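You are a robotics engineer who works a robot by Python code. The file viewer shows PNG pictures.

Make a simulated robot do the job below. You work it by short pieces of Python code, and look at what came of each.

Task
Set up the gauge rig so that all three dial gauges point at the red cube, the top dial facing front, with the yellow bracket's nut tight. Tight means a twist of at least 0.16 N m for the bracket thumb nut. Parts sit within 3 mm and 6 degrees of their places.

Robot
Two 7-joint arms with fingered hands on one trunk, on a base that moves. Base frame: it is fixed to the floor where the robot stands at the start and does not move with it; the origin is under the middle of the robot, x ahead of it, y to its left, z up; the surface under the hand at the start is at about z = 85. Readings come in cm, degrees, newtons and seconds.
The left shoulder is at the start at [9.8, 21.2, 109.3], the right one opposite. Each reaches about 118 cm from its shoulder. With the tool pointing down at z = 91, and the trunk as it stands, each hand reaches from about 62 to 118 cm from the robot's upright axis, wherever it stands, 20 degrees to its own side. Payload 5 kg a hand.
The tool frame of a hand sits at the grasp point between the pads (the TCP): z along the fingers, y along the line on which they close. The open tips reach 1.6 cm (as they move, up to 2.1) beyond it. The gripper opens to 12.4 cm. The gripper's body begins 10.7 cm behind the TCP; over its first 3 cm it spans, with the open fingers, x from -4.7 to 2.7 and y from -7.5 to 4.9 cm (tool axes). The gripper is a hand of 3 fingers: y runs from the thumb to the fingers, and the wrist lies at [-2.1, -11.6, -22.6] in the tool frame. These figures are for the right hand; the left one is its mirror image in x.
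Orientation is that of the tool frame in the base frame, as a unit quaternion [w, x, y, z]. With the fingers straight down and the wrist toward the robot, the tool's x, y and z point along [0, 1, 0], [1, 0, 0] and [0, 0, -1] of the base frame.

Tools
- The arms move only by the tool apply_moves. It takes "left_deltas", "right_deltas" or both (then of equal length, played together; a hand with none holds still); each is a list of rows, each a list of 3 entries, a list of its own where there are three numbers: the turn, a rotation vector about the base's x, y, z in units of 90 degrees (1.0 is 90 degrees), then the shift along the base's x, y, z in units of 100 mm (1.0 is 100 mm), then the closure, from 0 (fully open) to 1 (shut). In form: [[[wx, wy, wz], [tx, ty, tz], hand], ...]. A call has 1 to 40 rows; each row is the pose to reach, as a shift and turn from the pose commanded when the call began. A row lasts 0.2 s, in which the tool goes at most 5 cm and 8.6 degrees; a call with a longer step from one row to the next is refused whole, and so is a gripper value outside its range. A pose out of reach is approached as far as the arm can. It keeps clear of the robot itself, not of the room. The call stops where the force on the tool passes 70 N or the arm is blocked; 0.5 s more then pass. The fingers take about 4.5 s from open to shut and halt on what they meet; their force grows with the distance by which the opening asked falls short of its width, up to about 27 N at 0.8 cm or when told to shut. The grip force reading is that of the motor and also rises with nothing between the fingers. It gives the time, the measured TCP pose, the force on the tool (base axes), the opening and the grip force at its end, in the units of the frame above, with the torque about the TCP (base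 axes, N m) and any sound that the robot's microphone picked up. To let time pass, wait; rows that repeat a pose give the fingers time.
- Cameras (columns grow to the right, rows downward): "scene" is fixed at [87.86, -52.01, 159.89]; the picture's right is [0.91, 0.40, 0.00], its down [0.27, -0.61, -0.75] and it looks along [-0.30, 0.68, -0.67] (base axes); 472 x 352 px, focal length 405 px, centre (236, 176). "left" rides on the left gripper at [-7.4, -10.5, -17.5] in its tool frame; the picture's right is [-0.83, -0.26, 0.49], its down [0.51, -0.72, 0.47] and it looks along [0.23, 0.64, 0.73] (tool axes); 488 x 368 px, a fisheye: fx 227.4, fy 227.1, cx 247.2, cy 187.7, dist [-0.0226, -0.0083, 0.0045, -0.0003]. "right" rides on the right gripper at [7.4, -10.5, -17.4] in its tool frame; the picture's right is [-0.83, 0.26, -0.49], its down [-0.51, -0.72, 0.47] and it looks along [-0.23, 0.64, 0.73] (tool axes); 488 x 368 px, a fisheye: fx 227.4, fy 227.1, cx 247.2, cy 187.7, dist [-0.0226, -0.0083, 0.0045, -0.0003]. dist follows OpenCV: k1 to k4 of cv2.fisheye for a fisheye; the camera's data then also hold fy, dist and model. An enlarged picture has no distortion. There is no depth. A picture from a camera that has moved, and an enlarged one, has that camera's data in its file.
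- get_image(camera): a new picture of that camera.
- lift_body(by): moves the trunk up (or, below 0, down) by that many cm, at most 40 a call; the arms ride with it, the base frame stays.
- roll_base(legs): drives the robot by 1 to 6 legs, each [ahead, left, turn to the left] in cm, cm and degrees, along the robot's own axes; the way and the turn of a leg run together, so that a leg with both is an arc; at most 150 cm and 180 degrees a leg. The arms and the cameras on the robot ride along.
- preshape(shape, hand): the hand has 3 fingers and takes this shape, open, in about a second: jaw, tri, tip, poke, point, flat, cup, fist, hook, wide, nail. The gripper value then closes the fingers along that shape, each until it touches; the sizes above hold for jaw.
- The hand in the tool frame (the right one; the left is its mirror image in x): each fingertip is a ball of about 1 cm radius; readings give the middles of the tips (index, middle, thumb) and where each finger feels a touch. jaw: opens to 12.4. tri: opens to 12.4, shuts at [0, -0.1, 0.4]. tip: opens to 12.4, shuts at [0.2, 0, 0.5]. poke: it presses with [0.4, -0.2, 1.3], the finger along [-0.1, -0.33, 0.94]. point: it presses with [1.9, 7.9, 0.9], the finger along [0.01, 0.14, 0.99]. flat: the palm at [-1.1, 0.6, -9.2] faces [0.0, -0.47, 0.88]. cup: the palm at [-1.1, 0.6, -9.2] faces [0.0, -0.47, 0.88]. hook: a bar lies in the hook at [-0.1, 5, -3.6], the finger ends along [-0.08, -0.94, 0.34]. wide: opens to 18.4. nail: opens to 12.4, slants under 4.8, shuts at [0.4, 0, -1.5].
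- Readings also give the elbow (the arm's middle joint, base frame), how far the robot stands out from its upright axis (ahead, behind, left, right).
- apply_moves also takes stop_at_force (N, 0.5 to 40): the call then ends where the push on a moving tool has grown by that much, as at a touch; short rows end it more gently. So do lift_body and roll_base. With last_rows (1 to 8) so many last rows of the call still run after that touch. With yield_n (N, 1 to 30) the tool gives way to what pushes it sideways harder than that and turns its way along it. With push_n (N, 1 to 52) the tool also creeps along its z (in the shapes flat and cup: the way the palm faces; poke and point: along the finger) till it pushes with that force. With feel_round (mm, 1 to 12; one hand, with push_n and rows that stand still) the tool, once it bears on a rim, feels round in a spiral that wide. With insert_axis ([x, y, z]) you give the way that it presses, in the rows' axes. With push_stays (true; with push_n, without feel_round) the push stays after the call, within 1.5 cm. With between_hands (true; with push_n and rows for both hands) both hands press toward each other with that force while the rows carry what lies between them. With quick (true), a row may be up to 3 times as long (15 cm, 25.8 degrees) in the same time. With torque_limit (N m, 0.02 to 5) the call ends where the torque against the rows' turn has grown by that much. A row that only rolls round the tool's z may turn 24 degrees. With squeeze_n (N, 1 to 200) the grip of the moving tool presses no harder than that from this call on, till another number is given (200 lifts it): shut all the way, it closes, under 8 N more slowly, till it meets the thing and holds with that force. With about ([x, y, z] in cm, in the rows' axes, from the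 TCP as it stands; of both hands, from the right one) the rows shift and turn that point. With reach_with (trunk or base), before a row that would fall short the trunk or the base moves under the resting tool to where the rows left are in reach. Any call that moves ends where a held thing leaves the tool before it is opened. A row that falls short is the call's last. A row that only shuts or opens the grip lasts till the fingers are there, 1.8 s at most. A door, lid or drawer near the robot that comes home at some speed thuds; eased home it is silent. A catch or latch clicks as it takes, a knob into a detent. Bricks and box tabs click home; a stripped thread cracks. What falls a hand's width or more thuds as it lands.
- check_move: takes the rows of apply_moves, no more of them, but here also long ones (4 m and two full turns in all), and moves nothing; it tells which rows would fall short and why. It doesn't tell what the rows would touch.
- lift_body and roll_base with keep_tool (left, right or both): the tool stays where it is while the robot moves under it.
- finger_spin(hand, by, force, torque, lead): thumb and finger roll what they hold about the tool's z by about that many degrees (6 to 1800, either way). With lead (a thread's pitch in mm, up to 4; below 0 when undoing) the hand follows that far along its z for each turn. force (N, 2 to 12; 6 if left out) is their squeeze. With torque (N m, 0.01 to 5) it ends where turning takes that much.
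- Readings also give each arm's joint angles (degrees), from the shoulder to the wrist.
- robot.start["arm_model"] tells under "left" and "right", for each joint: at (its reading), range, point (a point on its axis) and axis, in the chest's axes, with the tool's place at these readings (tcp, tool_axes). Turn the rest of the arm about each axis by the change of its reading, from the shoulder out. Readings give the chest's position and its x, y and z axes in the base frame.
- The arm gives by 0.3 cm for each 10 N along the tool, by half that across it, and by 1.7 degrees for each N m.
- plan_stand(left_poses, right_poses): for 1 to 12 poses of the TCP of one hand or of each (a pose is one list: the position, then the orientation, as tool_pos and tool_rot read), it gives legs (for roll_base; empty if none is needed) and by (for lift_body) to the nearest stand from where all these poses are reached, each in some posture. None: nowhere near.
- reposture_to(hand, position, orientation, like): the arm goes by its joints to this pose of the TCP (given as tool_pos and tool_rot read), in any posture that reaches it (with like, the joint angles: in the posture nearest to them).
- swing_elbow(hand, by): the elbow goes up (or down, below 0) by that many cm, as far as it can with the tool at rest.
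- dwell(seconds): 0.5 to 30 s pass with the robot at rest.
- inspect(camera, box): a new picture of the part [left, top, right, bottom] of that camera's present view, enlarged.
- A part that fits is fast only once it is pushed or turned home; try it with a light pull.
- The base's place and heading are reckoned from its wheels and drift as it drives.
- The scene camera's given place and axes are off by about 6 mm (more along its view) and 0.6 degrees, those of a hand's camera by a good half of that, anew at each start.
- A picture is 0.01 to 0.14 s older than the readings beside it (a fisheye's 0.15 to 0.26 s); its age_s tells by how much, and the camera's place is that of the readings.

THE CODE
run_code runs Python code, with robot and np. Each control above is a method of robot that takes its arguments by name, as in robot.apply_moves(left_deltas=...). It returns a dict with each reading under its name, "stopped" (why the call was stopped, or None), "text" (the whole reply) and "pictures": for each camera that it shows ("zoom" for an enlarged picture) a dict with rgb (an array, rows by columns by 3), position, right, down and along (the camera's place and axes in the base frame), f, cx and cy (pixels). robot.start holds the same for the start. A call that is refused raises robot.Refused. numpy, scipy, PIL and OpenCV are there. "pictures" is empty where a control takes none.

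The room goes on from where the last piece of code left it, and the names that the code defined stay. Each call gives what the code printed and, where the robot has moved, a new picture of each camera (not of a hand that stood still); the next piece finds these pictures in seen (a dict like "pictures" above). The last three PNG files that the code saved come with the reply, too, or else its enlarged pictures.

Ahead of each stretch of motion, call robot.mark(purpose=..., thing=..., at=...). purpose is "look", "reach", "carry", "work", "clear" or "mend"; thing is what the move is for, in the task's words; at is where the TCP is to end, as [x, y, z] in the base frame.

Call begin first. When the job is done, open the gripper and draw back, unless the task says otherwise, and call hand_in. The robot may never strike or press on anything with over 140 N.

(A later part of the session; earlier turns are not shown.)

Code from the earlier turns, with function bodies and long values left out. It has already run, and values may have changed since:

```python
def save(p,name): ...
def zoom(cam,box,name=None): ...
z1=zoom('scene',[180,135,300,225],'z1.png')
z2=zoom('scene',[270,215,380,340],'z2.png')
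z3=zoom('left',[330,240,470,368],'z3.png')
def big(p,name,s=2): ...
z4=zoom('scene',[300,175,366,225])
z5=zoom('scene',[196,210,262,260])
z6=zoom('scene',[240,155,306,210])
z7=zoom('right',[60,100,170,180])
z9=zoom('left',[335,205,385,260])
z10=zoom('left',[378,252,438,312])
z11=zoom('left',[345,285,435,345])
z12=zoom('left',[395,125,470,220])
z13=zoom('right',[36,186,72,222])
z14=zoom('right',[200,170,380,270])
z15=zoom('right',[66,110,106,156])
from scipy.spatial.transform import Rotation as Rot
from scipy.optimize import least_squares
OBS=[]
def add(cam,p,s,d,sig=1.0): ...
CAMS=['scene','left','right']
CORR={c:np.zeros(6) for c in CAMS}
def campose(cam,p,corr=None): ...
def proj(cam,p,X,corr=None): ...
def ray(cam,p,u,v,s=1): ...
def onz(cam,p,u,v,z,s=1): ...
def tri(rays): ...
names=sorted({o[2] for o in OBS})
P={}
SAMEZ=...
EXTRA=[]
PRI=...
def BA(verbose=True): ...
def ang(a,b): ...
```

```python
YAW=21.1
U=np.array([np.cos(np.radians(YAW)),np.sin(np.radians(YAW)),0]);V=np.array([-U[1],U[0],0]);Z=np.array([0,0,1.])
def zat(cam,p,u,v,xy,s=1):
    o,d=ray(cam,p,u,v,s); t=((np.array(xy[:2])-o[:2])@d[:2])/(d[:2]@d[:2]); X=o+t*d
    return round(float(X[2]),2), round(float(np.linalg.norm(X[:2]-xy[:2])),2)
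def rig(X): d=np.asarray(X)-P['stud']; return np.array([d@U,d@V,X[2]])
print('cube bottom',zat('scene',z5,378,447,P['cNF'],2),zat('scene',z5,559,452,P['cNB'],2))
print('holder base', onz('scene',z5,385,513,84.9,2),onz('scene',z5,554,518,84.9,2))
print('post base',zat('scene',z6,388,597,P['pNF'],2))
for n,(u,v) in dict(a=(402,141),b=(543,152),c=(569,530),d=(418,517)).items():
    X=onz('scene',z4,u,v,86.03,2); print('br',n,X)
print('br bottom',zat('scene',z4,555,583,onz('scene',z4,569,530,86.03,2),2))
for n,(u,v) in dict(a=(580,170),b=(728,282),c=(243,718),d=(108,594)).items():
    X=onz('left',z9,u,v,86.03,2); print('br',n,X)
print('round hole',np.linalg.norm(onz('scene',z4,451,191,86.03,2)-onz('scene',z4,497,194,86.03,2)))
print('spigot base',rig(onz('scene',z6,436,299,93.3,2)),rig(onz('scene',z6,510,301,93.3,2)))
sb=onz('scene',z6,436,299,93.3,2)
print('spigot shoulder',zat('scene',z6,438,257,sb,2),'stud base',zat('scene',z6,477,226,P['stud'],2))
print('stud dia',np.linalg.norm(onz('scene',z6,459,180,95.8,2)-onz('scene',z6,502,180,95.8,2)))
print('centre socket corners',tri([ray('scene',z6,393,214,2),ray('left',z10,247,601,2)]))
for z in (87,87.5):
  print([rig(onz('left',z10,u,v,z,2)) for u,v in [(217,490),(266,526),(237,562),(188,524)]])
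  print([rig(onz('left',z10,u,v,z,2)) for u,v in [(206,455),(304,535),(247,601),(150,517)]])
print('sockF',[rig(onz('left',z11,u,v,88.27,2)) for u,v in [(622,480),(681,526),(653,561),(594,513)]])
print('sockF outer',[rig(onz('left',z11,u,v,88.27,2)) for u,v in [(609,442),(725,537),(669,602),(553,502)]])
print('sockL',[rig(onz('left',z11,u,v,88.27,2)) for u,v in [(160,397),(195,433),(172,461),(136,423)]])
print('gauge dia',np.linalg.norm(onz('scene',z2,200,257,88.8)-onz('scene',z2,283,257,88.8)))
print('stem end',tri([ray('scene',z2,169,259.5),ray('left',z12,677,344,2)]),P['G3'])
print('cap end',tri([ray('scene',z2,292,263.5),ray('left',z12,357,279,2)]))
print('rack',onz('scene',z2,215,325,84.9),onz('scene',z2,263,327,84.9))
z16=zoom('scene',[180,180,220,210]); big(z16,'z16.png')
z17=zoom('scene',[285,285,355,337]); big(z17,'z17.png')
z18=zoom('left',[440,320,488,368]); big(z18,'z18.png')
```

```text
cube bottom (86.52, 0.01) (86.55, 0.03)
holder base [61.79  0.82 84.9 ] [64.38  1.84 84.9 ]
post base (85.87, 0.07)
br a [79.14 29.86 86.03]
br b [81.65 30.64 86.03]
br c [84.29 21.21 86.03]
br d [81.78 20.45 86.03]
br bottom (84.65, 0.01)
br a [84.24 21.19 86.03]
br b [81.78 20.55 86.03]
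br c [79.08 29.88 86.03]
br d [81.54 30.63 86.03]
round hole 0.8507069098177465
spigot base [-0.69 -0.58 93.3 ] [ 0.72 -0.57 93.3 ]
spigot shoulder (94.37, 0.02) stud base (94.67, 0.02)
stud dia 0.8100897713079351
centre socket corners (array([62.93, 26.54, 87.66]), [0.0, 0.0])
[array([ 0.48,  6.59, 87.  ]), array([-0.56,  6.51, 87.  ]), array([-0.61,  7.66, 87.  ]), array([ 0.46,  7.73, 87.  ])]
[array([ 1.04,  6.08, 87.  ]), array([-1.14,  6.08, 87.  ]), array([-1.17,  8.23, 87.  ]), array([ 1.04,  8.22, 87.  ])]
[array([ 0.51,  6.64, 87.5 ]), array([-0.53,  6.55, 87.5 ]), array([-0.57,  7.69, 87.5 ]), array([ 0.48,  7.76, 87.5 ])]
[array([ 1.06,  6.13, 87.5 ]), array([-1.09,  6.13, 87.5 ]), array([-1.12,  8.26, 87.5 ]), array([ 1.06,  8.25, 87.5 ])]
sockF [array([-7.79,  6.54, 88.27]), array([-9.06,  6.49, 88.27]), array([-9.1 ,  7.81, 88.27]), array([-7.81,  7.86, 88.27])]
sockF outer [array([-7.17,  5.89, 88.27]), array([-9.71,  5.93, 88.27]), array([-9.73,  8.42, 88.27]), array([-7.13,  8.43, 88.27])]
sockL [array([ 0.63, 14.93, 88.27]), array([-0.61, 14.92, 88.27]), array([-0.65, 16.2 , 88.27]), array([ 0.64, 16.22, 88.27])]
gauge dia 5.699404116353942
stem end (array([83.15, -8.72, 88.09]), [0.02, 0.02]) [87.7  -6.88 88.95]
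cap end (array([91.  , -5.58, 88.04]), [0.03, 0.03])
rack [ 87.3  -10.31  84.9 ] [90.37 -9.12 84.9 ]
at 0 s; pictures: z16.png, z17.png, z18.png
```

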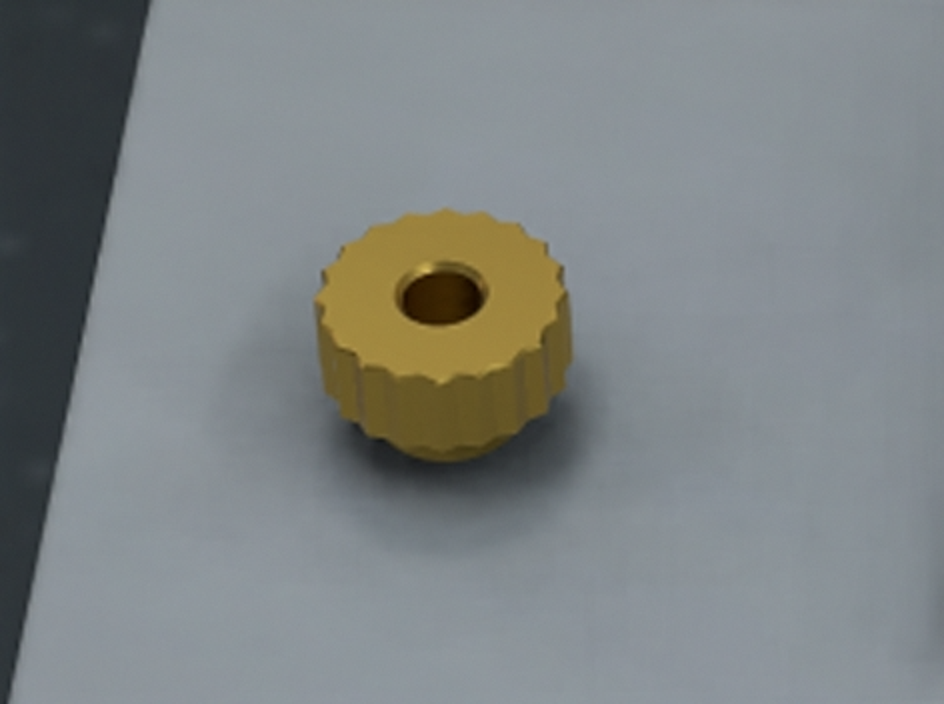

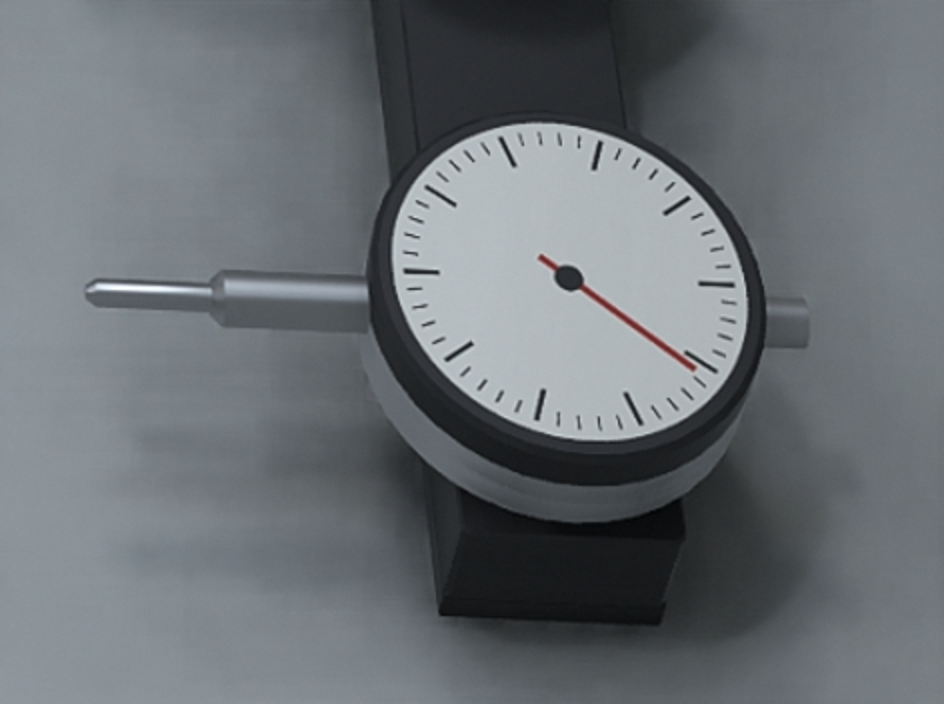

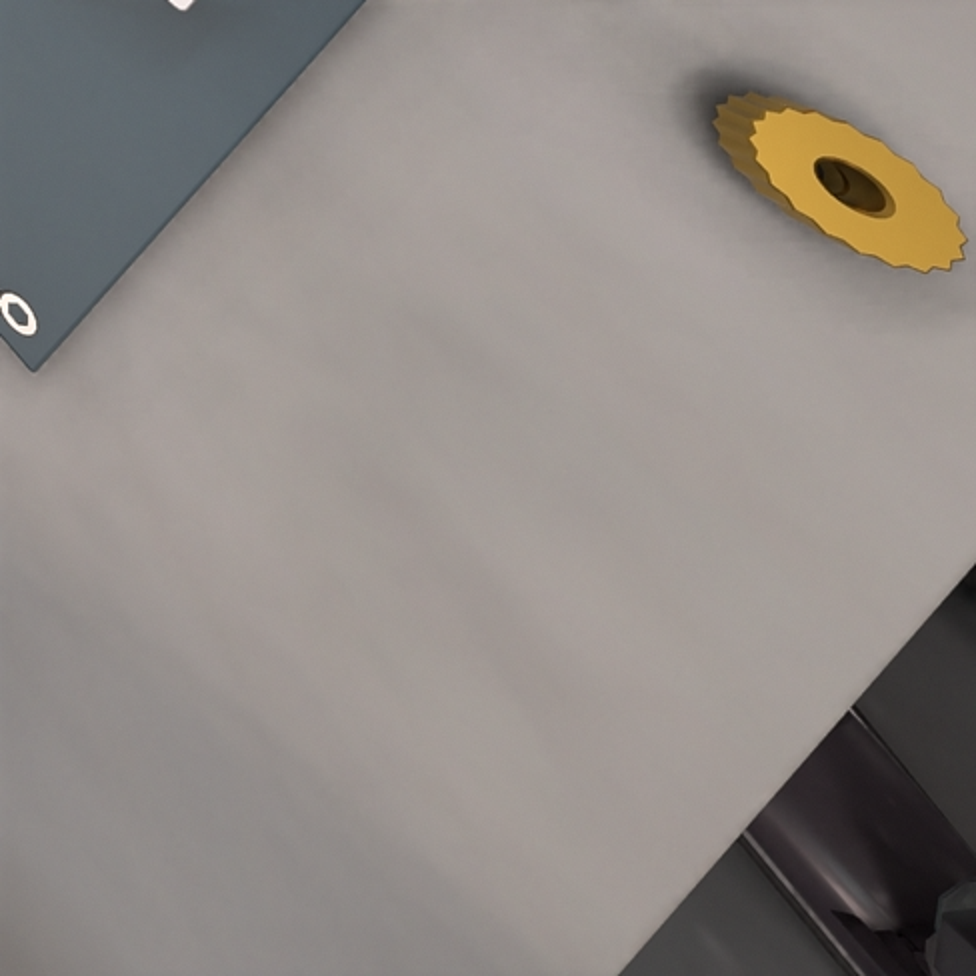

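```python
ZT=84.7
for uv in [(372,133),(447,350),(197,128),(152,351)]: print('edge',uv,rig(onz('scene',robot.start['pictures']['scene'],*uv,ZT)))
print('G1',rig(P['G1']),'bS',rig(P['bS']),'nut',rig(P['nut']))
AM=robot.start['arm_model']
def fk(h,q,chest):
    m=AM[h]; R=np.eye(3); t=np.zeros(3); pts=[]
    for i in range(7):
        a=np.array(m['axis'][i]);a/=np.linalg.norm(a);p=np.array(m['point'][i])
        pts.append(R@p+t)
        Ri=Rot.from_rotvec(a*np.radians(q[i]-m['at'][i])).as_matrix()
        t=t+R@(p-Ri@p);R=R@Ri
    cp,cR=chest
    return cR@(R@np.array(m['tcp'])+t)+cp, cR@R@np.array(m['tool_axes']).T,[cR@p+cp for p in pts]
def chest_of(r): return np.array(r['chest position']),np.array(r['chest axes']).T
def q2R(q): return Rot.from_quat([q[1],q[2],q[3],q[0]]).as_matrix()
def R2q(R): x,y,z,w=Rot.from_matrix(R).as_quat(); return [w,x,y,z]
def rz(a): return Rot.from_rotvec([0,0,np.radians(a)]).as_matrix()
def rax(ax,a): return Rot.from_rotvec(np.array(ax)*np.radians(a)).as_matrix()
R0=np.array([[0,1,0],[1,0,0],[0,0,-1.]]).T
def down(a): return rz(YAW+a)@R0   # a: turn of tool y from rig's U
S=robot.start
print(fk('right',S['right_joint angles'],chest_of(S))[:2])
def ik(h,p,R,q0,chest,w=0.002):
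    lo,hi=np.array(AM[h]['range']).T
    def res(q):
        a,B,_=fk(h,q,chest)
        return np.concatenate([a-p,np.degrees(Rot.from_matrix(B@R.T).as_rotvec())*0.5,w*(q-q0)])
    s=least_squares(res,np.clip(q0,lo+.1,hi-.1),bounds=(lo,hi),max_nfev=60)
    return s.x,np.linalg.norm(res(s.x)[:6])
CMD={h:(np.array(S[h+'_tool_pos']),q2R(S[h+'_tool_rot'])) for h in('left','right')}
def row(h,p,R,g):
    p0,Rr=CMD[h]
    return [list(map(float,np.degrees(Rot.from_matrix(R@Rr.T).as_rotvec())/90)),list(map(float,(np.array(p)-p0)/10)),float(g)]
def chk(h,poses):
    r=robot.check_move(**{h+'_deltas':[row(h,p,R,0) for p,R in poses]}); return r['text']
P['cube']=np.mean([P[k] for k in ['cFB','cFF','cNB','cNF']],0)
P['sockC']=P['stud']+7.17*V; P['sockC'][2]=87.66
for h in ('right','left'):
  for n in ['cube','nut']:
    for a in (0,90,-90):
        print(h,n,a,chk(h,[(P[n]+Z*10,down(a)),(P[n]-Z*0.5,down(a))])[:400])
```

```text
edge (372, 133) [32.41 31.69 84.7 ]
edge (447, 350) [ 32.32 -37.57  84.7 ]
edge (197, 128) [-22.93  31.78  84.7 ]
edge (152, 351) [-23.   -40.28  84.7 ]
G1 [  9.99 -13.82  88.95] bS [15.71 -2.98 86.03] nut [-18.75   0.51  86.5 ]
(array([ 65.44, -27.29, 114.42]), array([[ 0.,  1.,  0.],
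       [ 1., -0., -0.],
       [-0.,  0., -1.]]))
right cube 0 every row is in reach
right fingertips at the last pose, as now bent (base frame): [[68.9, 6.0, 88.5], [69.8, 3.7, 88.4], [55.8, 0.0, 88.8]]
right cube 90 right hand would fall short: row 1, 2 (row 1: joint 7 at its end (1 is at the shoulder); short by 15.5 cm and 52.0 degrees; another posture of the arm reaches the last pose; with reach_with the robot looks for a place from which the rows are in reach)
right fingertips at the last pose, as now bent (base frame): [[59.2, 8.9, 88.5], [61.5, 9.9, 88.4], [65.1, -4.1, 88.8]]
right cube -90 every row is in reach
right fingertips at the last pose, as now bent (base frame): [[65.9, -3.7, 88.5], [63.7, -4.7, 88.4], [60.0, 9.3, 88.8]]
right nut 0 every row is in reach
right fingertips at the last pose, as now bent (base frame): [[55.6, 16.2, 85.6], [56.6, 13.9, 85.5], [42.5, 10.2, 85.8]]
right nut 90 right hand would fall short: row 1, 2 (row 1: joint 7 at its end (1 is at the shoulder); short by 13.3 cm and 32.0 degrees; another posture of the arm reaches the last pose; with reach_with the robot looks for a place from which the rows are in reach)
right fingertips at the last pose, as now bent (base frame): [[45.9, 19.1, 85.6], [48.2, 20.1, 85.5], [51.9, 6.1, 85.8]]
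right nut -90 every row is in reach
right fingertips at the last pose, as now bent (base frame): [[52.7, 6.5, 85.6], [50.4, 5.5, 85.5], [46.7, 19.5, 85.8]]
left cube 0 every row is in reach
left fingertips at the last pose, as now bent (base frame): [[69.4, 4.6, 88.6], [68.5, 6.9, 88.5], [55.7, 0.2, 88.8]]
left cube 90 left hand would fall short: row 1, 2 (row 1: joint 1, 7 at its end (1 is at the shoulder); short by 1.9 cm and 5.0 degrees; another posture of the arm reaches the last pose; with reach_with the robot looks for a place from which the rows are in reach)
left fingertips at the last pose, as now bent (base frame): [[60.7, 9.8, 88.6], [58.4, 8.9, 88.5], [65.0, -3.9, 88.8]]
left cube -90 every row is in reach
left fingertips at the last pose, as now bent (base frame): [[64.2, -4.1, 88.6], [66.5, -3.2, 88.5], [59.9, 9.6, 88.8]]
left nut 0 left hand would fall short: row 1, 2 (row 1: joint 4 at its end (1 is at the shoulder); short by 7.3 cm and 3.0 degrees; the last pose is in reach with the trunk moved by 15.0 cm; with reach_with the robot looks for a place from which the rows are in reach)
left fingertips at the last pose, as now bent (base frame): [[56.1, 14.7, 85.6], [55.2, 17.1, 85.5], [42.4, 10.4, 85.8]]
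left nut 90 left hand would fall short: row 1, 2 (row 1: joint 1, 7 at its end (1 is at the shoulder); short by 6.8 cm and 18.0 degrees; another posture of the arm reaches the last pose; with reach_with the robot looks for a place from which the rows are in reach)
left fingertips at the last pose, as now bent (base frame): [[47.4, 20.0, 85.6], [45.1, 19.1, 85.5], [51.8, 6.3, 85.8]]
left nut -90 every row is in reach
left fingertips at the last pose, as now bent (base frame): [[50.9, 6.1, 85.6], [53.2, 7.0, 85.5], [46.6, 19.7, 85.8]]
at 0 s; pictures: scene
```

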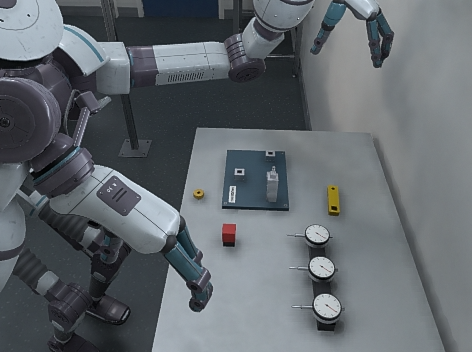

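```python
import re
def short(h,poses):
    t=chk(h,poses)
    if 'every row is in reach' in t: return 'OK'
    return t.split('\n')[0].replace('(1 is at the shoulder)','').split('; with reach_with')[0][28:170]
P['bC']=(P['bS']+P['bR'])/2
for h in ('right','left'):
  for n in ['G1','G3','sockF','sockL','bC','stud']:
    out=[]
    for a in (-180,-150,-135,-120,-90,-60,-30,0,30,45,60,90):
        s=short(h,[((P[n]+Z*10+CMD[h][0])/2,down((a-YAW)/2)),(P[n]+Z*10,down(a)),(P[n]-Z*0.5,down(a))])
        out.append(f"{a}:{'OK' if s=='OK' else ('alt' if 'another posture' in s else 'no')}")
    print(h,n,' '.join(out))
```

```text
right G1 -180:alt -150:OK -135:OK -120:OK -90:OK -60:OK -30:OK 0:OK 30:OK 45:alt 60:alt 90:alt
right G3 -180:alt -150:OK -135:OK -120:OK -90:OK -60:OK -30:OK 0:OK 30:alt 45:alt 60:alt 90:alt
right sockF -180:OK -150:OK -135:OK -120:OK -90:OK -60:OK -30:OK 0:OK 30:OK 45:OK 60:OK 90:alt
right sockL -180:alt -150:no -135:no -120:no -90:alt -60:alt -30:OK 0:OK 30:OK 45:OK 60:OK 90:alt
right bC -180:no -150:no -135:no -120:no -90:OK -60:OK -30:OK 0:OK 30:OK 45:alt 60:alt 90:alt
right stud -180:OK -150:OK -135:OK -120:OK -90:OK -60:OK -30:OK 0:OK 30:OK 45:OK 60:alt 90:alt
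left G1 -180:OK -150:OK -135:OK -120:OK -90:OK -60:OK -30:OK 0:OK 30:OK 45:OK 60:OK 90:OK
left G3 -180:no -150:OK -135:OK -120:OK -90:OK -60:OK -30:OK 0:OK 30:OK 45:OK 60:OK 90:OK
left sockF -180:OK -150:OK -135:OK -120:OK -90:OK -60:OK -30:OK 0:no 30:OK 45:OK 60:OK 90:alt
left sockL -180:OK -150:OK -135:OK -120:OK -90:OK -60:OK -30:OK 0:OK 30:OK 45:OK 60:OK 90:OK
left bC -180:OK -150:OK -135:OK -120:OK -90:OK -60:OK -30:OK 0:OK 30:OK 45:OK 60:OK 90:OK
left stud -180:OK -150:OK -135:OK -120:OK -90:OK -60:OK -30:OK 0:OK 30:OK 45:OK 60:OK 90:OK
at 0 s; pictures: scene
```

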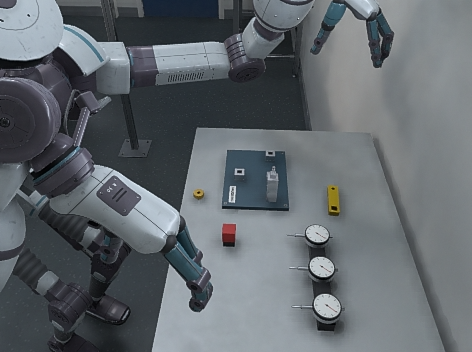

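```python
def slerp(Ra,Rb,t): return Rot.from_rotvec(Rot.from_matrix(Rb@Ra.T).as_rotvec()*t).as_matrix()@Ra
TOP=P['sockC'].copy();TOP[2]=97.5
for h,a in (('left',-90),('left',90),('right',-90)):
  for g in ('G1','G2'):
   for tilt in (0,15,25,35):
    Rp=rax(V,tilt)@down(a); Rf=rax(V,-90)@Rp
    G=P[g]-Z*0.8
    poses=[((G+Z*10+CMD[h][0])/2,slerp(CMD[h][1],Rp,.5)),(G+Z*8,Rp),(G,Rp),(G+Z*8,Rp)]
    for t in (.25,.5,.75,1): poses.append(((G+Z*15)*(1-t)+t*(TOP+Z*7),slerp(Rp,Rf,t)))
    poses.append((TOP,Rf))
    print(h,a,g,tilt,short(h,poses))
print()
for h,g,a0,a1,s in (('left','G1',-90,90,'sockF'),('left','G1',90,-90,'sockF'),('left','G1',-120,60,'sockF'),('left','G1',60,-120,'sockF'),('left','G1',45,-135,'sockF'),('right','G3',-60,30,'sockL'),('right','G3',-90,0,'sockL'),('right','G3',-120,60,'sockF'),('right','G3',-135,45,'sockF'),('left','G1',-90,0,'sockL')):
    G=P[g]-Z*0.8;T=P[s]+Z
    poses=[((G+Z*10+CMD[h][0])/2,down((a0-YAW)/2)),(G+Z*8,down(a0)),(G,down(a0)),(G+Z*8,down(a0))]
    for t in (.25,.5,.75,1): poses.append(((G+Z*13)*(1-t)+t*(T+Z*12),down(a0+(a1-a0)*t)))
    poses.append((T,down(a1)))
    print(h,g,a0,a1,s,short(h,poses))
```

```text
left -90 G1 0 row 8, 9 (row 8: joint 4 at its end ; short by 5.1 cm and 21.0 degrees; the last pose is in reach with the trunk moved by 10.0 cm
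left -90 G1 15 row 8, 9 (row 8: joint 4 at its end ; short by 2.8 cm and 11.0 degrees; the last pose is in reach with the trunk moved by 10.0 cm
left -90 G1 25 row 8, 9 (row 8: joint 4 at its end ; short by 1.0 cm and 4.0 degrees; the last pose is in reach with the trunk moved by 10.0 cm
left -90 G1 35 OK
left -90 G2 0 row 8, 9 (row 8: joint 4 at its end ; short by 6.5 cm and 19.0 degrees; the last pose is in reach with the trunk moved by 10.0 cm
left -90 G2 15 row 8, 9 (row 8: joint 4 at its end ; short by 3.6 cm and 11.0 degrees; the last pose is in reach with the trunk moved by 10.0 cm
left -90 G2 25 row 8, 9 (row 8: joint 4 at its end ; short by 1.4 cm and 4.0 degrees; the last pose is in reach with the trunk moved by 10.0 cm
left -90 G2 35 OK
left 90 G1 0 row 5, 6, 7, 8, 9 (row 5: joint 1, 7 at its end ; short by 1.6 cm and 4.0 degrees; another posture of the arm reaches the last pose
left 90 G1 15 row 6, 7, 8, 9 (row 6: joint 1, 7 at its end ; short by 3.5 cm and 15.0 degrees; another posture of the arm reaches the last pose
left 90 G1 25 row 6, 7, 8, 9 (row 6: joint 1, 7 at its end ; short by 1.3 cm and 5.0 degrees; another posture of the arm reaches the last pose
left 90 G1 35 row 2, 3, 4, 5, 7, 8, 9 (row 2: joint 3, 6 at its end ; short by 3.6 cm and 11.0 degrees; another posture of the arm reaches the last pose
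left 90 G2 0 row 5, 6, 7, 8, 9 (row 5: joint 1, 7 at its end ; short by 0.7 cm and 2.0 degrees; another posture of the arm reaches the last pose
left 90 G2 15 row 6, 7, 8, 9 (row 6: joint 1, 7 at its end ; short by 4.3 cm and 14.0 degrees; another posture of the arm reaches the last pose
left 90 G2 25 row 2, 3, 4, 6, 7, 8, 9 (row 2: joint 3, 6 at its end ; short by 3.0 cm and 8.0 degrees; another posture of the arm reaches the last pose
left 90 G2 35 row 2, 3, 4, 5, 7, 8, 9 (row 2: joint 3, 6 at its end ; short by 7.4 cm and 19.0 degrees; another posture of the arm reaches the last pose
right -90 G1 0 OK
right -90 G1 15 OK
right -90 G1 25 OK
right -90 G1 35  row 2, 4 (row 2: joint 2, 3, 6 at its end ; short by 0.8 cm and 1.0 degrees; another posture of the arm reaches the last pose
right -90 G2 0 OK
right -90 G2 15 OK
right -90 G2 25 OK
right -90 G2 35 OK

left G1 -90 90 sockF row 8, 9 (row 8: joint 1, 7 at its end ; short by 1.0 cm and 6.0 degrees; another posture of the arm reaches the last pose
left G1 90 -90 sockF OK
left G1 -120 60 sockF OK
left G1 60 -120 sockF OK
left G1 45 -135 sockF OK
right G3 -60 30 sockL OK
right G3 -90 0 sockL OK
right G3 -120 60 sockF OK
right G3 -135 45 sockF OK
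left G1 -90 0 sockL OK
at 0 s; pictures: scene
```

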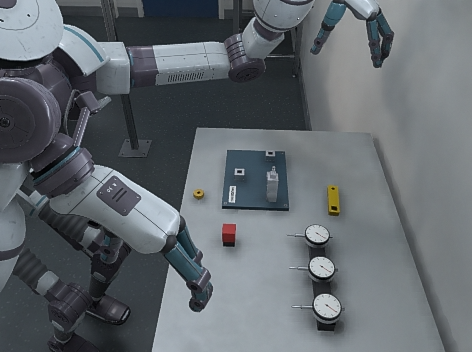

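```python
from scipy.interpolate import BSpline
GR={'left':0.,'right':0.}; LAST={'r':S}
def gv(w): return float(np.clip(1-w/12.4,0,1))
def path(h,wps,g=None,vmax=4.0,amax=7.0,nmin=3,gspan=(0,1),n=None):
    """smooth path; wps are control points (p,R), the last one is reached"""
    pts=[CMD[h]]+[(np.array(p,float),R) for p,R in wps]; m=len(pts); k=min(2,m-1)
    kn=np.r_[[0]*k,np.linspace(0,1,m-k+1),[1]*k]
    ts=np.linspace(0,1,600)
    pp=BSpline(kn,np.array([p for p,R in pts]),k)(ts); ii=BSpline(kn,np.arange(m,dtype=float),k)(ts)
    def Rat(x):
        j=min(int(x),m-2); return slerp(pts[j][1],pts[j+1][1],x-j)
    angs=np.r_[0,np.cumsum([np.degrees(Rot.from_matrix(pts[j+1][1]@pts[j][1].T).magnitude()) for j in range(m-1)])]
    aa=np.interp(ii,np.arange(m),angs)
    c=np.r_[0,np.cumsum(np.maximum(np.linalg.norm(np.diff(pp,axis=0),axis=1)/vmax,np.diff(aa)/amax)+1e-9)]
    g0=GR[h]; g=g0 if g is None else g
    if n is None: n=int(max(nmin,np.ceil(c[-1]+2.01),np.ceil(abs(g-g0)/0.045/(gspan[1]-gspan[0]))))
    w=np.minimum(1,np.minimum(np.arange(1,n+1),np.arange(n,0,-1))/3); s=np.cumsum(w)/w.sum()
    out=[]
    for i,x in enumerate(s):
        t=np.interp(x*c[-1],c,ts)
        f=np.clip(((i+1)/n-gspan[0])/(gspan[1]-gspan[0]),0,1)
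        out.append((np.array([np.interp(t,ts,pp[:,j]) for j in range(3)]),Rat(np.interp(t,ts,ii)),g0+(g-g0)*f))
    return out
def pose(h,r=None):
    r=r or LAST['r']; return np.array(r[h+'_tool_pos']),q2R(r[h+'_tool_rot'])
def show(r,hs):
    print('t',r['clock'],'stopped:',r['stopped'])
    for l in r['text'].split('\n'):
        o=[x for x in('left','right') if x not in hs]
        if any(l.startswith(x+'_') for x in o) or l.startswith(('clock','stands','trunk','chest axes')) or '_shape' in l: continue
        print(' ',l)
def run(paths,sync=False,quiet=False,**kw):
    args={h+'_deltas':[row(h,*x) for x in ps] for h,ps in paths.items()}
    r=robot.apply_moves(**args,**kw); LAST['r']=r
    for h,ps in paths.items():
        GR[h]=ps[-1][2]
        CMD[h]=pose(h,r) if (r['stopped'] or sync) else (ps[-1][0],ps[-1][1])
    if not quiet: show(r,paths.keys())
    return r
def test(paths):
    return robot.check_move(**{h+'_deltas':[row(h,*x) for x in ps] for h,ps in paths.items()})['text'].split('\n')[0]
hov=P['cube']+0.35*V+Z*5
ps=path('right',[(hov+Z*7-V*3,down(0)),(hov,down(0))],g=gv(5.5))
print(len(ps),test({'right':ps}))
robot.mark(purpose='reach',thing='red cube',at=list(P['cube']+0.35*V-Z*0.4))
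r=run({'right':ps}); print(CMD['right'][0])
```

```text
13 every row is in reach
t 3.1 stopped: None
  right_tool_pos: [62.42, 2.96, 94.5]
  right_tool_rot: [0.001, 0.567, 0.823, -0.002]
  right_force: [0.4, -0.1, 0.4]
  right_ft_torque: [0.02, -0.04, 0.0]
  right_opening: 5.65
  right_gripper_force: 0.1
  right_fingertips: [[0.79, 3.84, 0.44], [-1.43, 3.69, 0.53], [-0.01, -3.91, 0.36]]
  right_joint angles: [112.3, 32.9, -64.6, 127.9, -123.2, 96.7, -116.8]
  right_elbow: [50.97, -44.16, 101.05]
  right joints allow a turn about the tool's z of: [310.0, -40.0]
  robot x, y, heading: [0.19, -0.09, 0.1]
  chest position: [8.11, -0.0, 110.62]
[62.42  3.09 94.49]
at 3 s; pictures: scene, right
```

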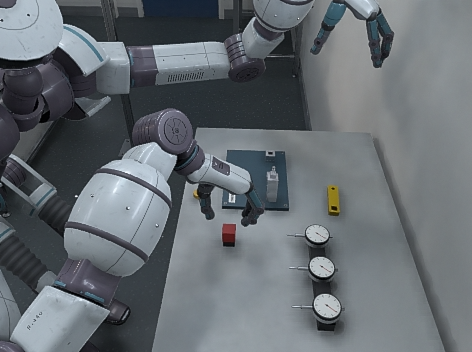

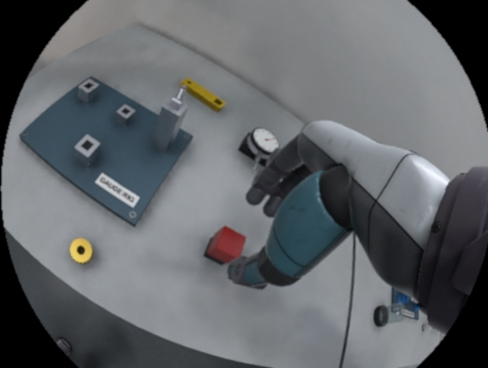

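```python
a1=zoom('right',[190,180,290,300]); big(a1,'a1.png')
a2=zoom('right',[65,65,205,175]); big(a2,'a2.png')
a3=zoom('right',[60,190,150,275]); big(a3,'a3.png')
for p,ks in ((a1,['cFB','cFF','cNB','cNF']),(a2,['sockF','sockL','sockC','stud','sNB','sFB','pFF','pNF','pNB']),(a3,['nut','sNF'])):
    print({k:(proj('right',p,P[k])*2).round() for k in ks})
```

```text
{'cFB': array([382., 345.]), 'cFF': array([314., 517.]), 'cNB': array([539., 431.]), 'cNF': array([486., 605.])}
{'sockF': array([353., 697.]), 'sockL': array([291., 355.]), 'sockC': array([582., 550.]), 'stud': array([867., 461.]), 'sNB': array([895., 693.]), 'sFB': array([298., 317.]), 'pFF': array([772., 548.]), 'pNF': array([857., 603.]), 'pNB': array([897., 557.])}
{'nut': array([343., 591.]), 'sNF': array([845., 292.])}
at 3 s; pictures: a1.png, a2.png, a3.png
```

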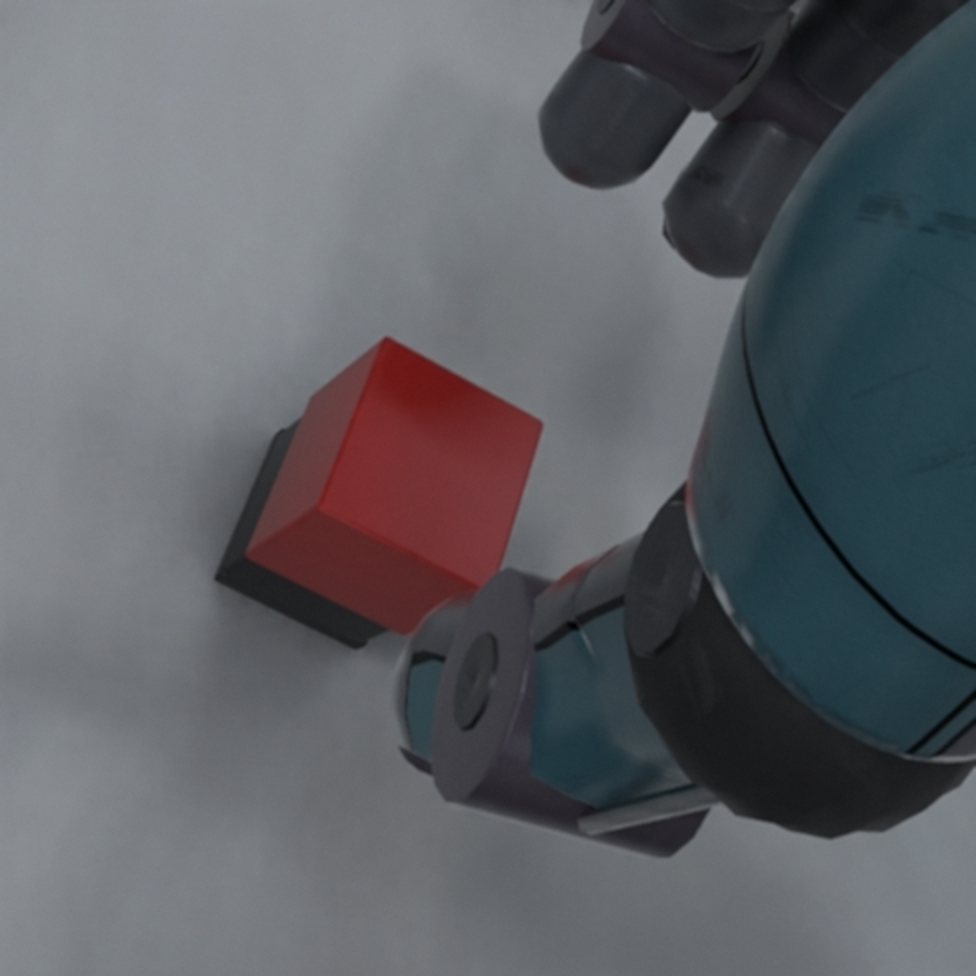

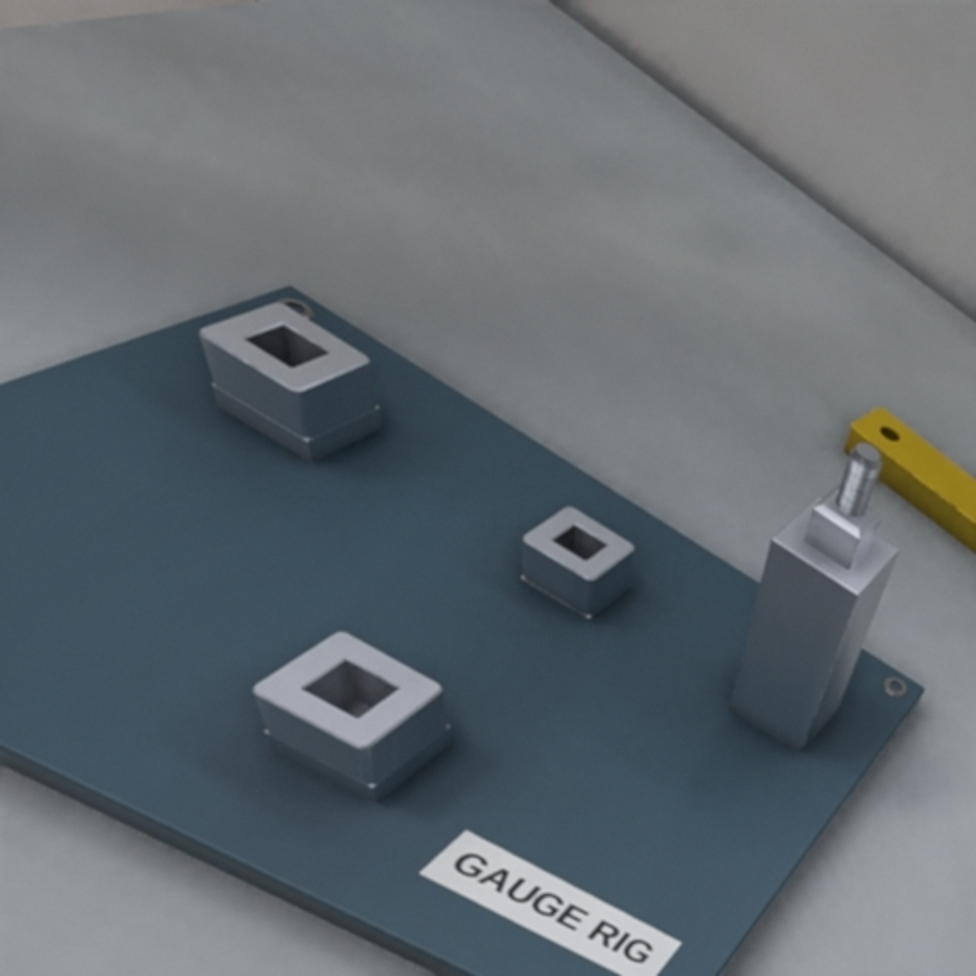

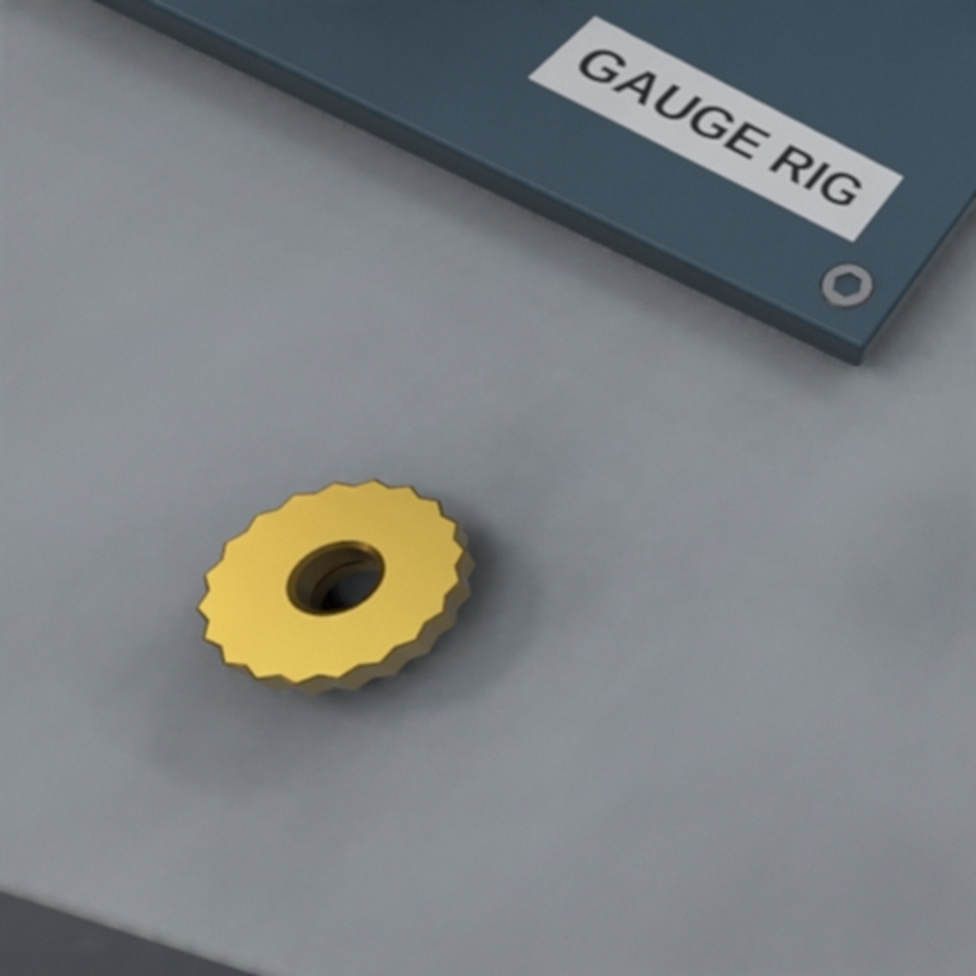

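```python
add('right',a1,2,dict(cFB=(387,336),cFF=(319,508),cNB=(544,423)))
add('right',a2,2,dict(sockF=(351,688),sockL=(287,346),sockC=(579.5,543),stud=(867,454),sNB=(895,686),pFF=(772,540),pNF=(858,596),pNB=(898,550),bR=(890,433)))
add('right',a3,2,dict(nut=(336,578),sNF=(847,285)))
add('left',z10,2,dict(sockC=(227,526.5)))
add('left',z11,2,dict(sockC=(319.5,256.5)))
add('scene',z16,2,dict(nut=(442,293)))
add('left',z18,2,dict(nut=(855,187)))
BA()
def tips(h,r=None):
    r=r or LAST['r']; p,R=pose(h,r); return np.array(r[h+'_fingertips'])@R.T+p
print(proj('right',a1,tips('right'))*2)
ra1=r
a4=zoom('scene',[195,190,270,250]); big(a4,'a4.png')
print(proj('scene',a4,tips('right'))*2)
```

```text
rms 0.39709969370040754
scene [-0.01  0.17  0.19  0.    0.25  0.05]
left [-0.14 -0.29 -0.29 -0.03 -0.09  0.13]
right [-0.52  0.35 -0.25 -0.31 -0.33 -0.16]
G1 [80.97 10.09 89.01] [0.23 0.21 0.29]
G2 [84.2   1.68 89.01] [0.23 0.2  0.29]
G3 [87.4  -6.69 89.01] [0.24 0.21 0.29]
T1 [74.65  7.65 88.14] [0.21 0.19 0.29]
T2 [77.89 -0.76 88.14] [0.22 0.19 0.29]
T3 [81.08 -9.17 88.14] [0.22 0.2  0.29]
bFB [82.91 23.17 86.18] [0.24 0.22 0.29]
bFF [81.52 22.77 86.18] [0.24 0.22 0.29]
bNB [83.3  21.77 86.18] [0.24 0.22 0.29]
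bNF [81.91 21.37 86.18] [0.24 0.22 0.29]
bR [80.47 29.22 86.18] [0.24 0.23 0.29]
cFB [63.17  4.84 89.62] [0.19 0.17 0.27]
cFF [60.41  3.78 89.62] [0.19 0.17 0.27]
cNB [64.21  2.1  89.62] [0.19 0.17 0.27]
cNF [61.46  1.04 89.62] [0.19 0.17 0.27]
nut [49.03 13.23 86.7 ] [0.17 0.17 0.29]
pFB [67.44 21.02 93.43] [0.21 0.2  0.27]
pFF [65.06 20.11 93.43] [0.2  0.19 0.27]
pNB [68.34 18.69 93.43] [0.21 0.2  0.27]
pNF [65.96 17.75 93.42] [0.2  0.19 0.27]
sFB [63.32 38.24 86.08] [0.22 0.24 0.29]
sFF [49.11 32.78 86.08] [0.19 0.21 0.29]
sNB [70.91 18.45 86.08] [0.21 0.2  0.29]
sNF [56.74 13.04 86.08] [0.18 0.18 0.29]
sockC [64.09 26.11 87.81] [0.21 0.21 0.28]
sockF [56.26 23.1  88.44] [0.19 0.19 0.28]
sockL [61.1  33.95 88.44] [0.21 0.22 0.28]
stud [66.7  19.39 96.53] [0.2  0.19 0.26]
[[611.82 114.17]
 [729.35 199.17]
 [510.23 643.56]]
[[641.65 273.75]
 [630.14 364.81]
 [226.05 286.44]]
at 3 s; pictures: a4.png
```

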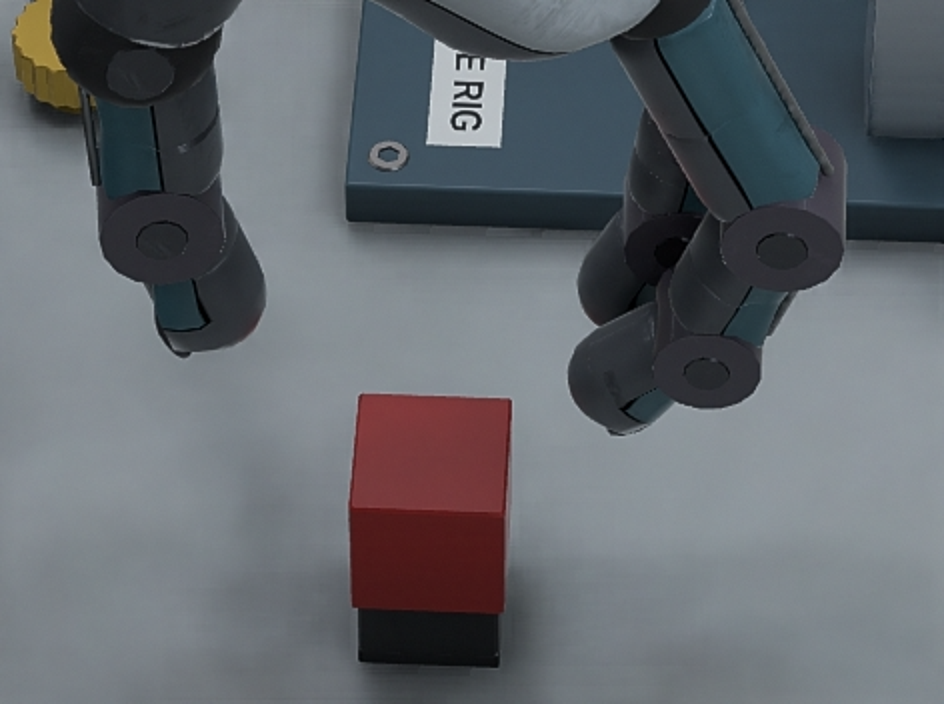

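```python
T_=tips('right',ra1)
for k,X in zip(['ti0','tm0','tt0'],T_):
    P[k]=X.copy(); EXTRA.append(lambda Q,k=k,X=X.copy():(Q[k]-X)/0.08)
add('right',a1,2,dict(ti0=(600,127),tm0=(725,216)),2.5)
add('scene',a4,2,dict(ti0=(627,280),tm0=(617,375),tt0=(214,297)),2.5)
BA()
def derived():
    P['cube']=np.mean([P[k] for k in ['cFB','cFF','cNB','cNF']],0)
    P['bS']=np.mean([P[k] for k in ['bFB','bFF','bNB','bNF']],0)
    P['post']=np.mean([P[k] for k in ['pFB','pFF','pNB','pNF']],0)
derived(); print(T_,P['cube'],ang('sNF','sNB'),ang('sNF','sFF'),ang('cNF','cNB'),ang('cNB','cFB'))
```

```text
rms 0.4115168584310975
scene [ 0.21  0.05 -0.01  0.02  0.23  0.02]
left [-0.39 -0.44 -0.35 -0.04 -0.13  0.11]
right [-0.39  0.14 -0.28 -0.25 -0.4  -0.14]
G1 [81.16 10.21 89.18] [0.08 0.08 0.09]
G2 [84.39  1.79 89.18] [0.08 0.08 0.09]
G3 [87.6  -6.59 89.18] [0.09 0.09 0.09]
T1 [74.83  7.76 88.31] [0.07 0.07 0.09]
T2 [78.07 -0.66 88.31] [0.08 0.07 0.09]
T3 [81.28 -9.07 88.31] [0.08 0.08 0.09]
bFB [83.08 23.3  86.35] [0.09 0.09 0.1 ]
bFF [81.7  22.9  86.35] [0.09 0.09 0.1 ]
bNB [83.48 21.91 86.35] [0.09 0.09 0.1 ]
bNF [82.08 21.51 86.35] [0.09 0.09 0.1 ]
bR [80.64 29.36 86.35] [0.1 0.1 0.1]
cFB [63.34  4.94 89.77] [0.06 0.06 0.07]
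cFF [60.58  3.88 89.77] [0.06 0.06 0.07]
cNB [64.38  2.2  89.77] [0.06 0.06 0.07]
cNF [61.63  1.13 89.78] [0.06 0.06 0.07]
nut [49.18 13.33 86.86] [0.06 0.07 0.1 ]
pFB [67.6  21.14 93.6 ] [0.07 0.08 0.08]
pFF [65.22 20.23 93.6 ] [0.07 0.08 0.08]
pNB [68.5  18.81 93.6 ] [0.07 0.08 0.08]
pNF [66.12 17.86 93.6 ] [0.07 0.07 0.08]
sFB [63.46 38.39 86.24] [0.09 0.12 0.09]
sFF [49.24 32.9  86.24] [0.08 0.1  0.09]
sNB [71.07 18.57 86.24] [0.07 0.08 0.09]
sNF [56.9  13.15 86.24] [0.06 0.07 0.09]
sockC [64.25 26.24 87.99] [0.07 0.09 0.1 ]
sockF [56.41 23.22 88.62] [0.07 0.08 0.09]
sockL [61.24 34.09 88.62] [0.08 0.1  0.09]
stud [66.86 19.5  96.71] [0.07 0.08 0.08]
ti0 [65.69  5.11 94.04] [0.06 0.06 0.06]
tm0 [66.38  2.89 93.97] [0.06 0.06 0.06]
tt0 [58.76  1.52 94.12] [0.06 0.07 0.07]
[[65.73  5.06 94.05]
 [66.38  2.94 93.97]
 [58.77  1.56 94.15]] [62.48  3.04 89.77] (20.94, 15.18) (111.18, 21.19) (21.26, 2.95) (110.88, 2.93)
at 3 s; pictures: none, as the robot has not moved
```

```python
ZT=85.0
def hold(h,g,n=1): return [(CMD[h][0],CMD[h][1],g)]*n
gp=P['cube']+0.33*V; gp[2]=89.15
ps=path('right',[(gp,down(0))],g=gv(4.2),n=6)
ps+=[(gp,down(0),gv(2.0))]*2
r=run({'right':ps},squeeze_n=16)
b1=zoom('right',[190,170,290,290]); big(b1,'b1.png')
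b2=zoom('scene',[196,205,266,257]); big(b2,'b2.png')
```

```text
t 6.0 stopped: None
  right_tool_pos: [62.34, 3.13, 89.04]
  right_tool_rot: [0.001, 0.567, 0.823, -0.002]
  right_force: [1.3, 1.1, -1.1]
  right_mean force: [0.42, 0.46, -0.04]
  right_ft_torque: [0.0, 0.01, -0.01]
  right_opening: 2.76
  right_gripper_force: 15.8
  right_fingertips: [[0.83, 2.15, 0.49], [-1.62, 2.31, 0.43], [-0.05, -2.28, 0.34]]
  right_touch: [[0.76, 1.43, 0.5], [-1.6, 1.51, 0.47], [0.01, -1.55, 0.32]]
  right_joint angles: [108.2, 33.7, -68.1, 128.7, -128.9, 93.6, -116.2]
  right_elbow: [49.91, -44.8, 98.22]
  right joints allow a turn about the tool's z of: [310.0, -50.0]
  robot x, y, heading: [0.19, -0.09, 0.1]
  chest position: [8.12, 0.01, 110.62]
at 6 s; pictures: scene, right, b1.png, b2.png
```

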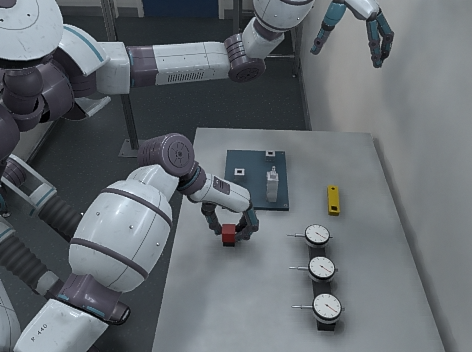

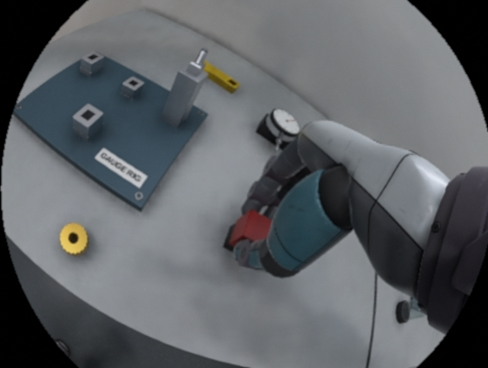

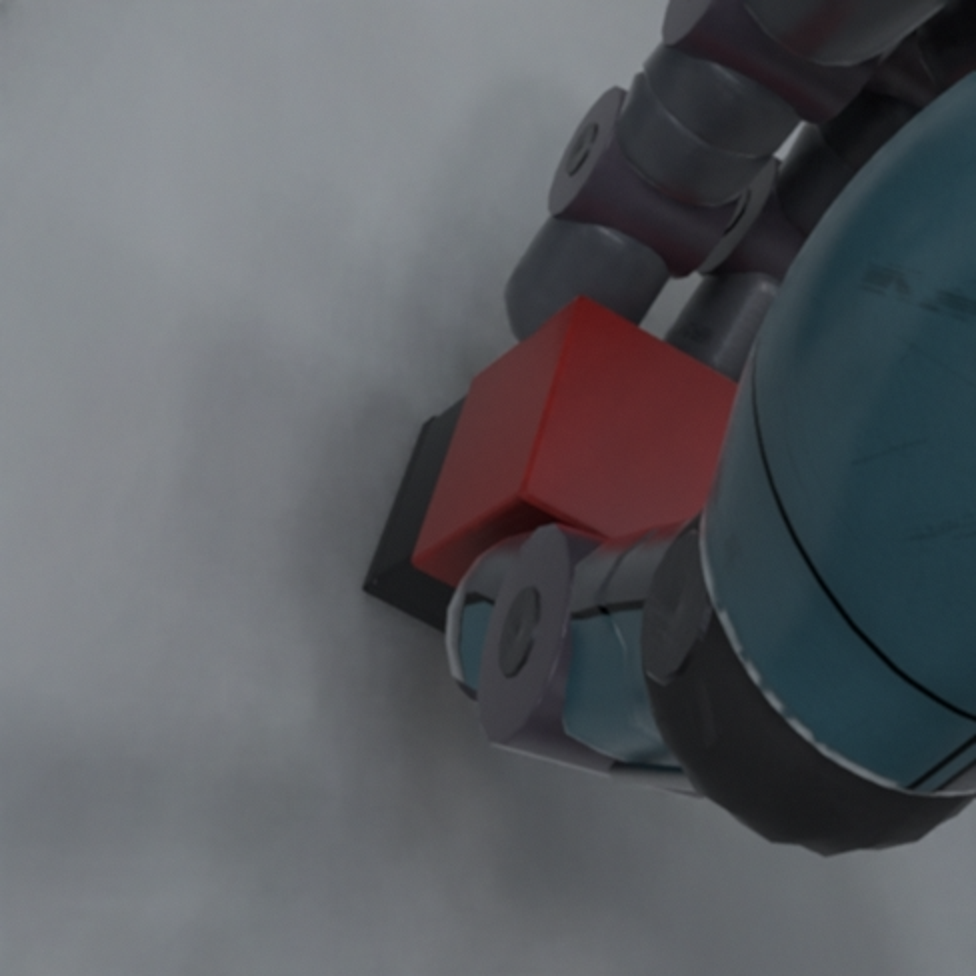

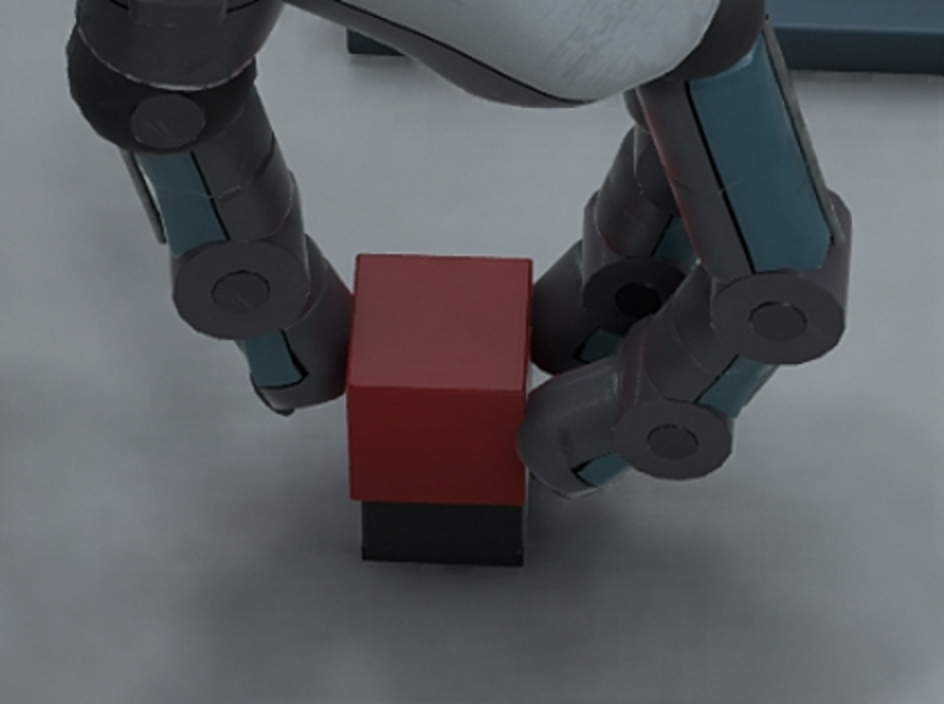

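```python
rb=r
print(proj('right',b1,np.array([P['cFB'],P['cFF'],P['cFF']-Z*3]))*2)
p,R=pose('right'); cube_t=R.T@(P['cube']-p); print('cube top in tool',cube_t)
robot.mark(purpose='carry',thing='red cube',at=list(P['sockC']+0.33*V+Z*2.35))
ps=path('right',[(gp+Z*4.5,down(0))],vmax=1.2)
r=run({'right':ps})
c1=zoom('right',[190,170,290,290]); big(c1,'c1.png')
c2=zoom('scene',[196,198,266,250]); big(c2,'c2.png')
```

```text
[[582.1  292.99]
 [518.19 491.34]
 [408.8  562.39]]
cube top in tool [-0.14  0.1  -0.73]
t 7.4 stopped: None
  right_tool_pos: [62.37, 3.17, 93.62]
  right_tool_rot: [0.0, 0.567, 0.823, -0.001]
  right_force: [0.4, 0.6, -0.6]
  right_ft_torque: [0.01, 0.02, -0.01]
  right_opening: 2.74
  right_gripper_force: 16.4
  right_fingertips: [[0.83, 2.15, 0.49], [-1.54, 2.32, 0.44], [-0.05, -2.28, 0.34]]
  right_touch: [[0.76, 1.47, 0.52], [-1.49, 1.44, 0.45], [0.0, -1.58, 0.3]]
  right_joint angles: [111.9, 32.9, -65.4, 128.1, -124.1, 96.2, -116.4]
  right_elbow: [51.03, -44.3, 100.63]
  right joints allow a turn about the tool's z of: [310.0, -50.0]
  robot x, y, heading: [0.19, -0.09, 0.1]
  chest position: [8.11, 0.01, 110.62]
at 7 s; pictures: scene, right, c1.png, c2.png
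```

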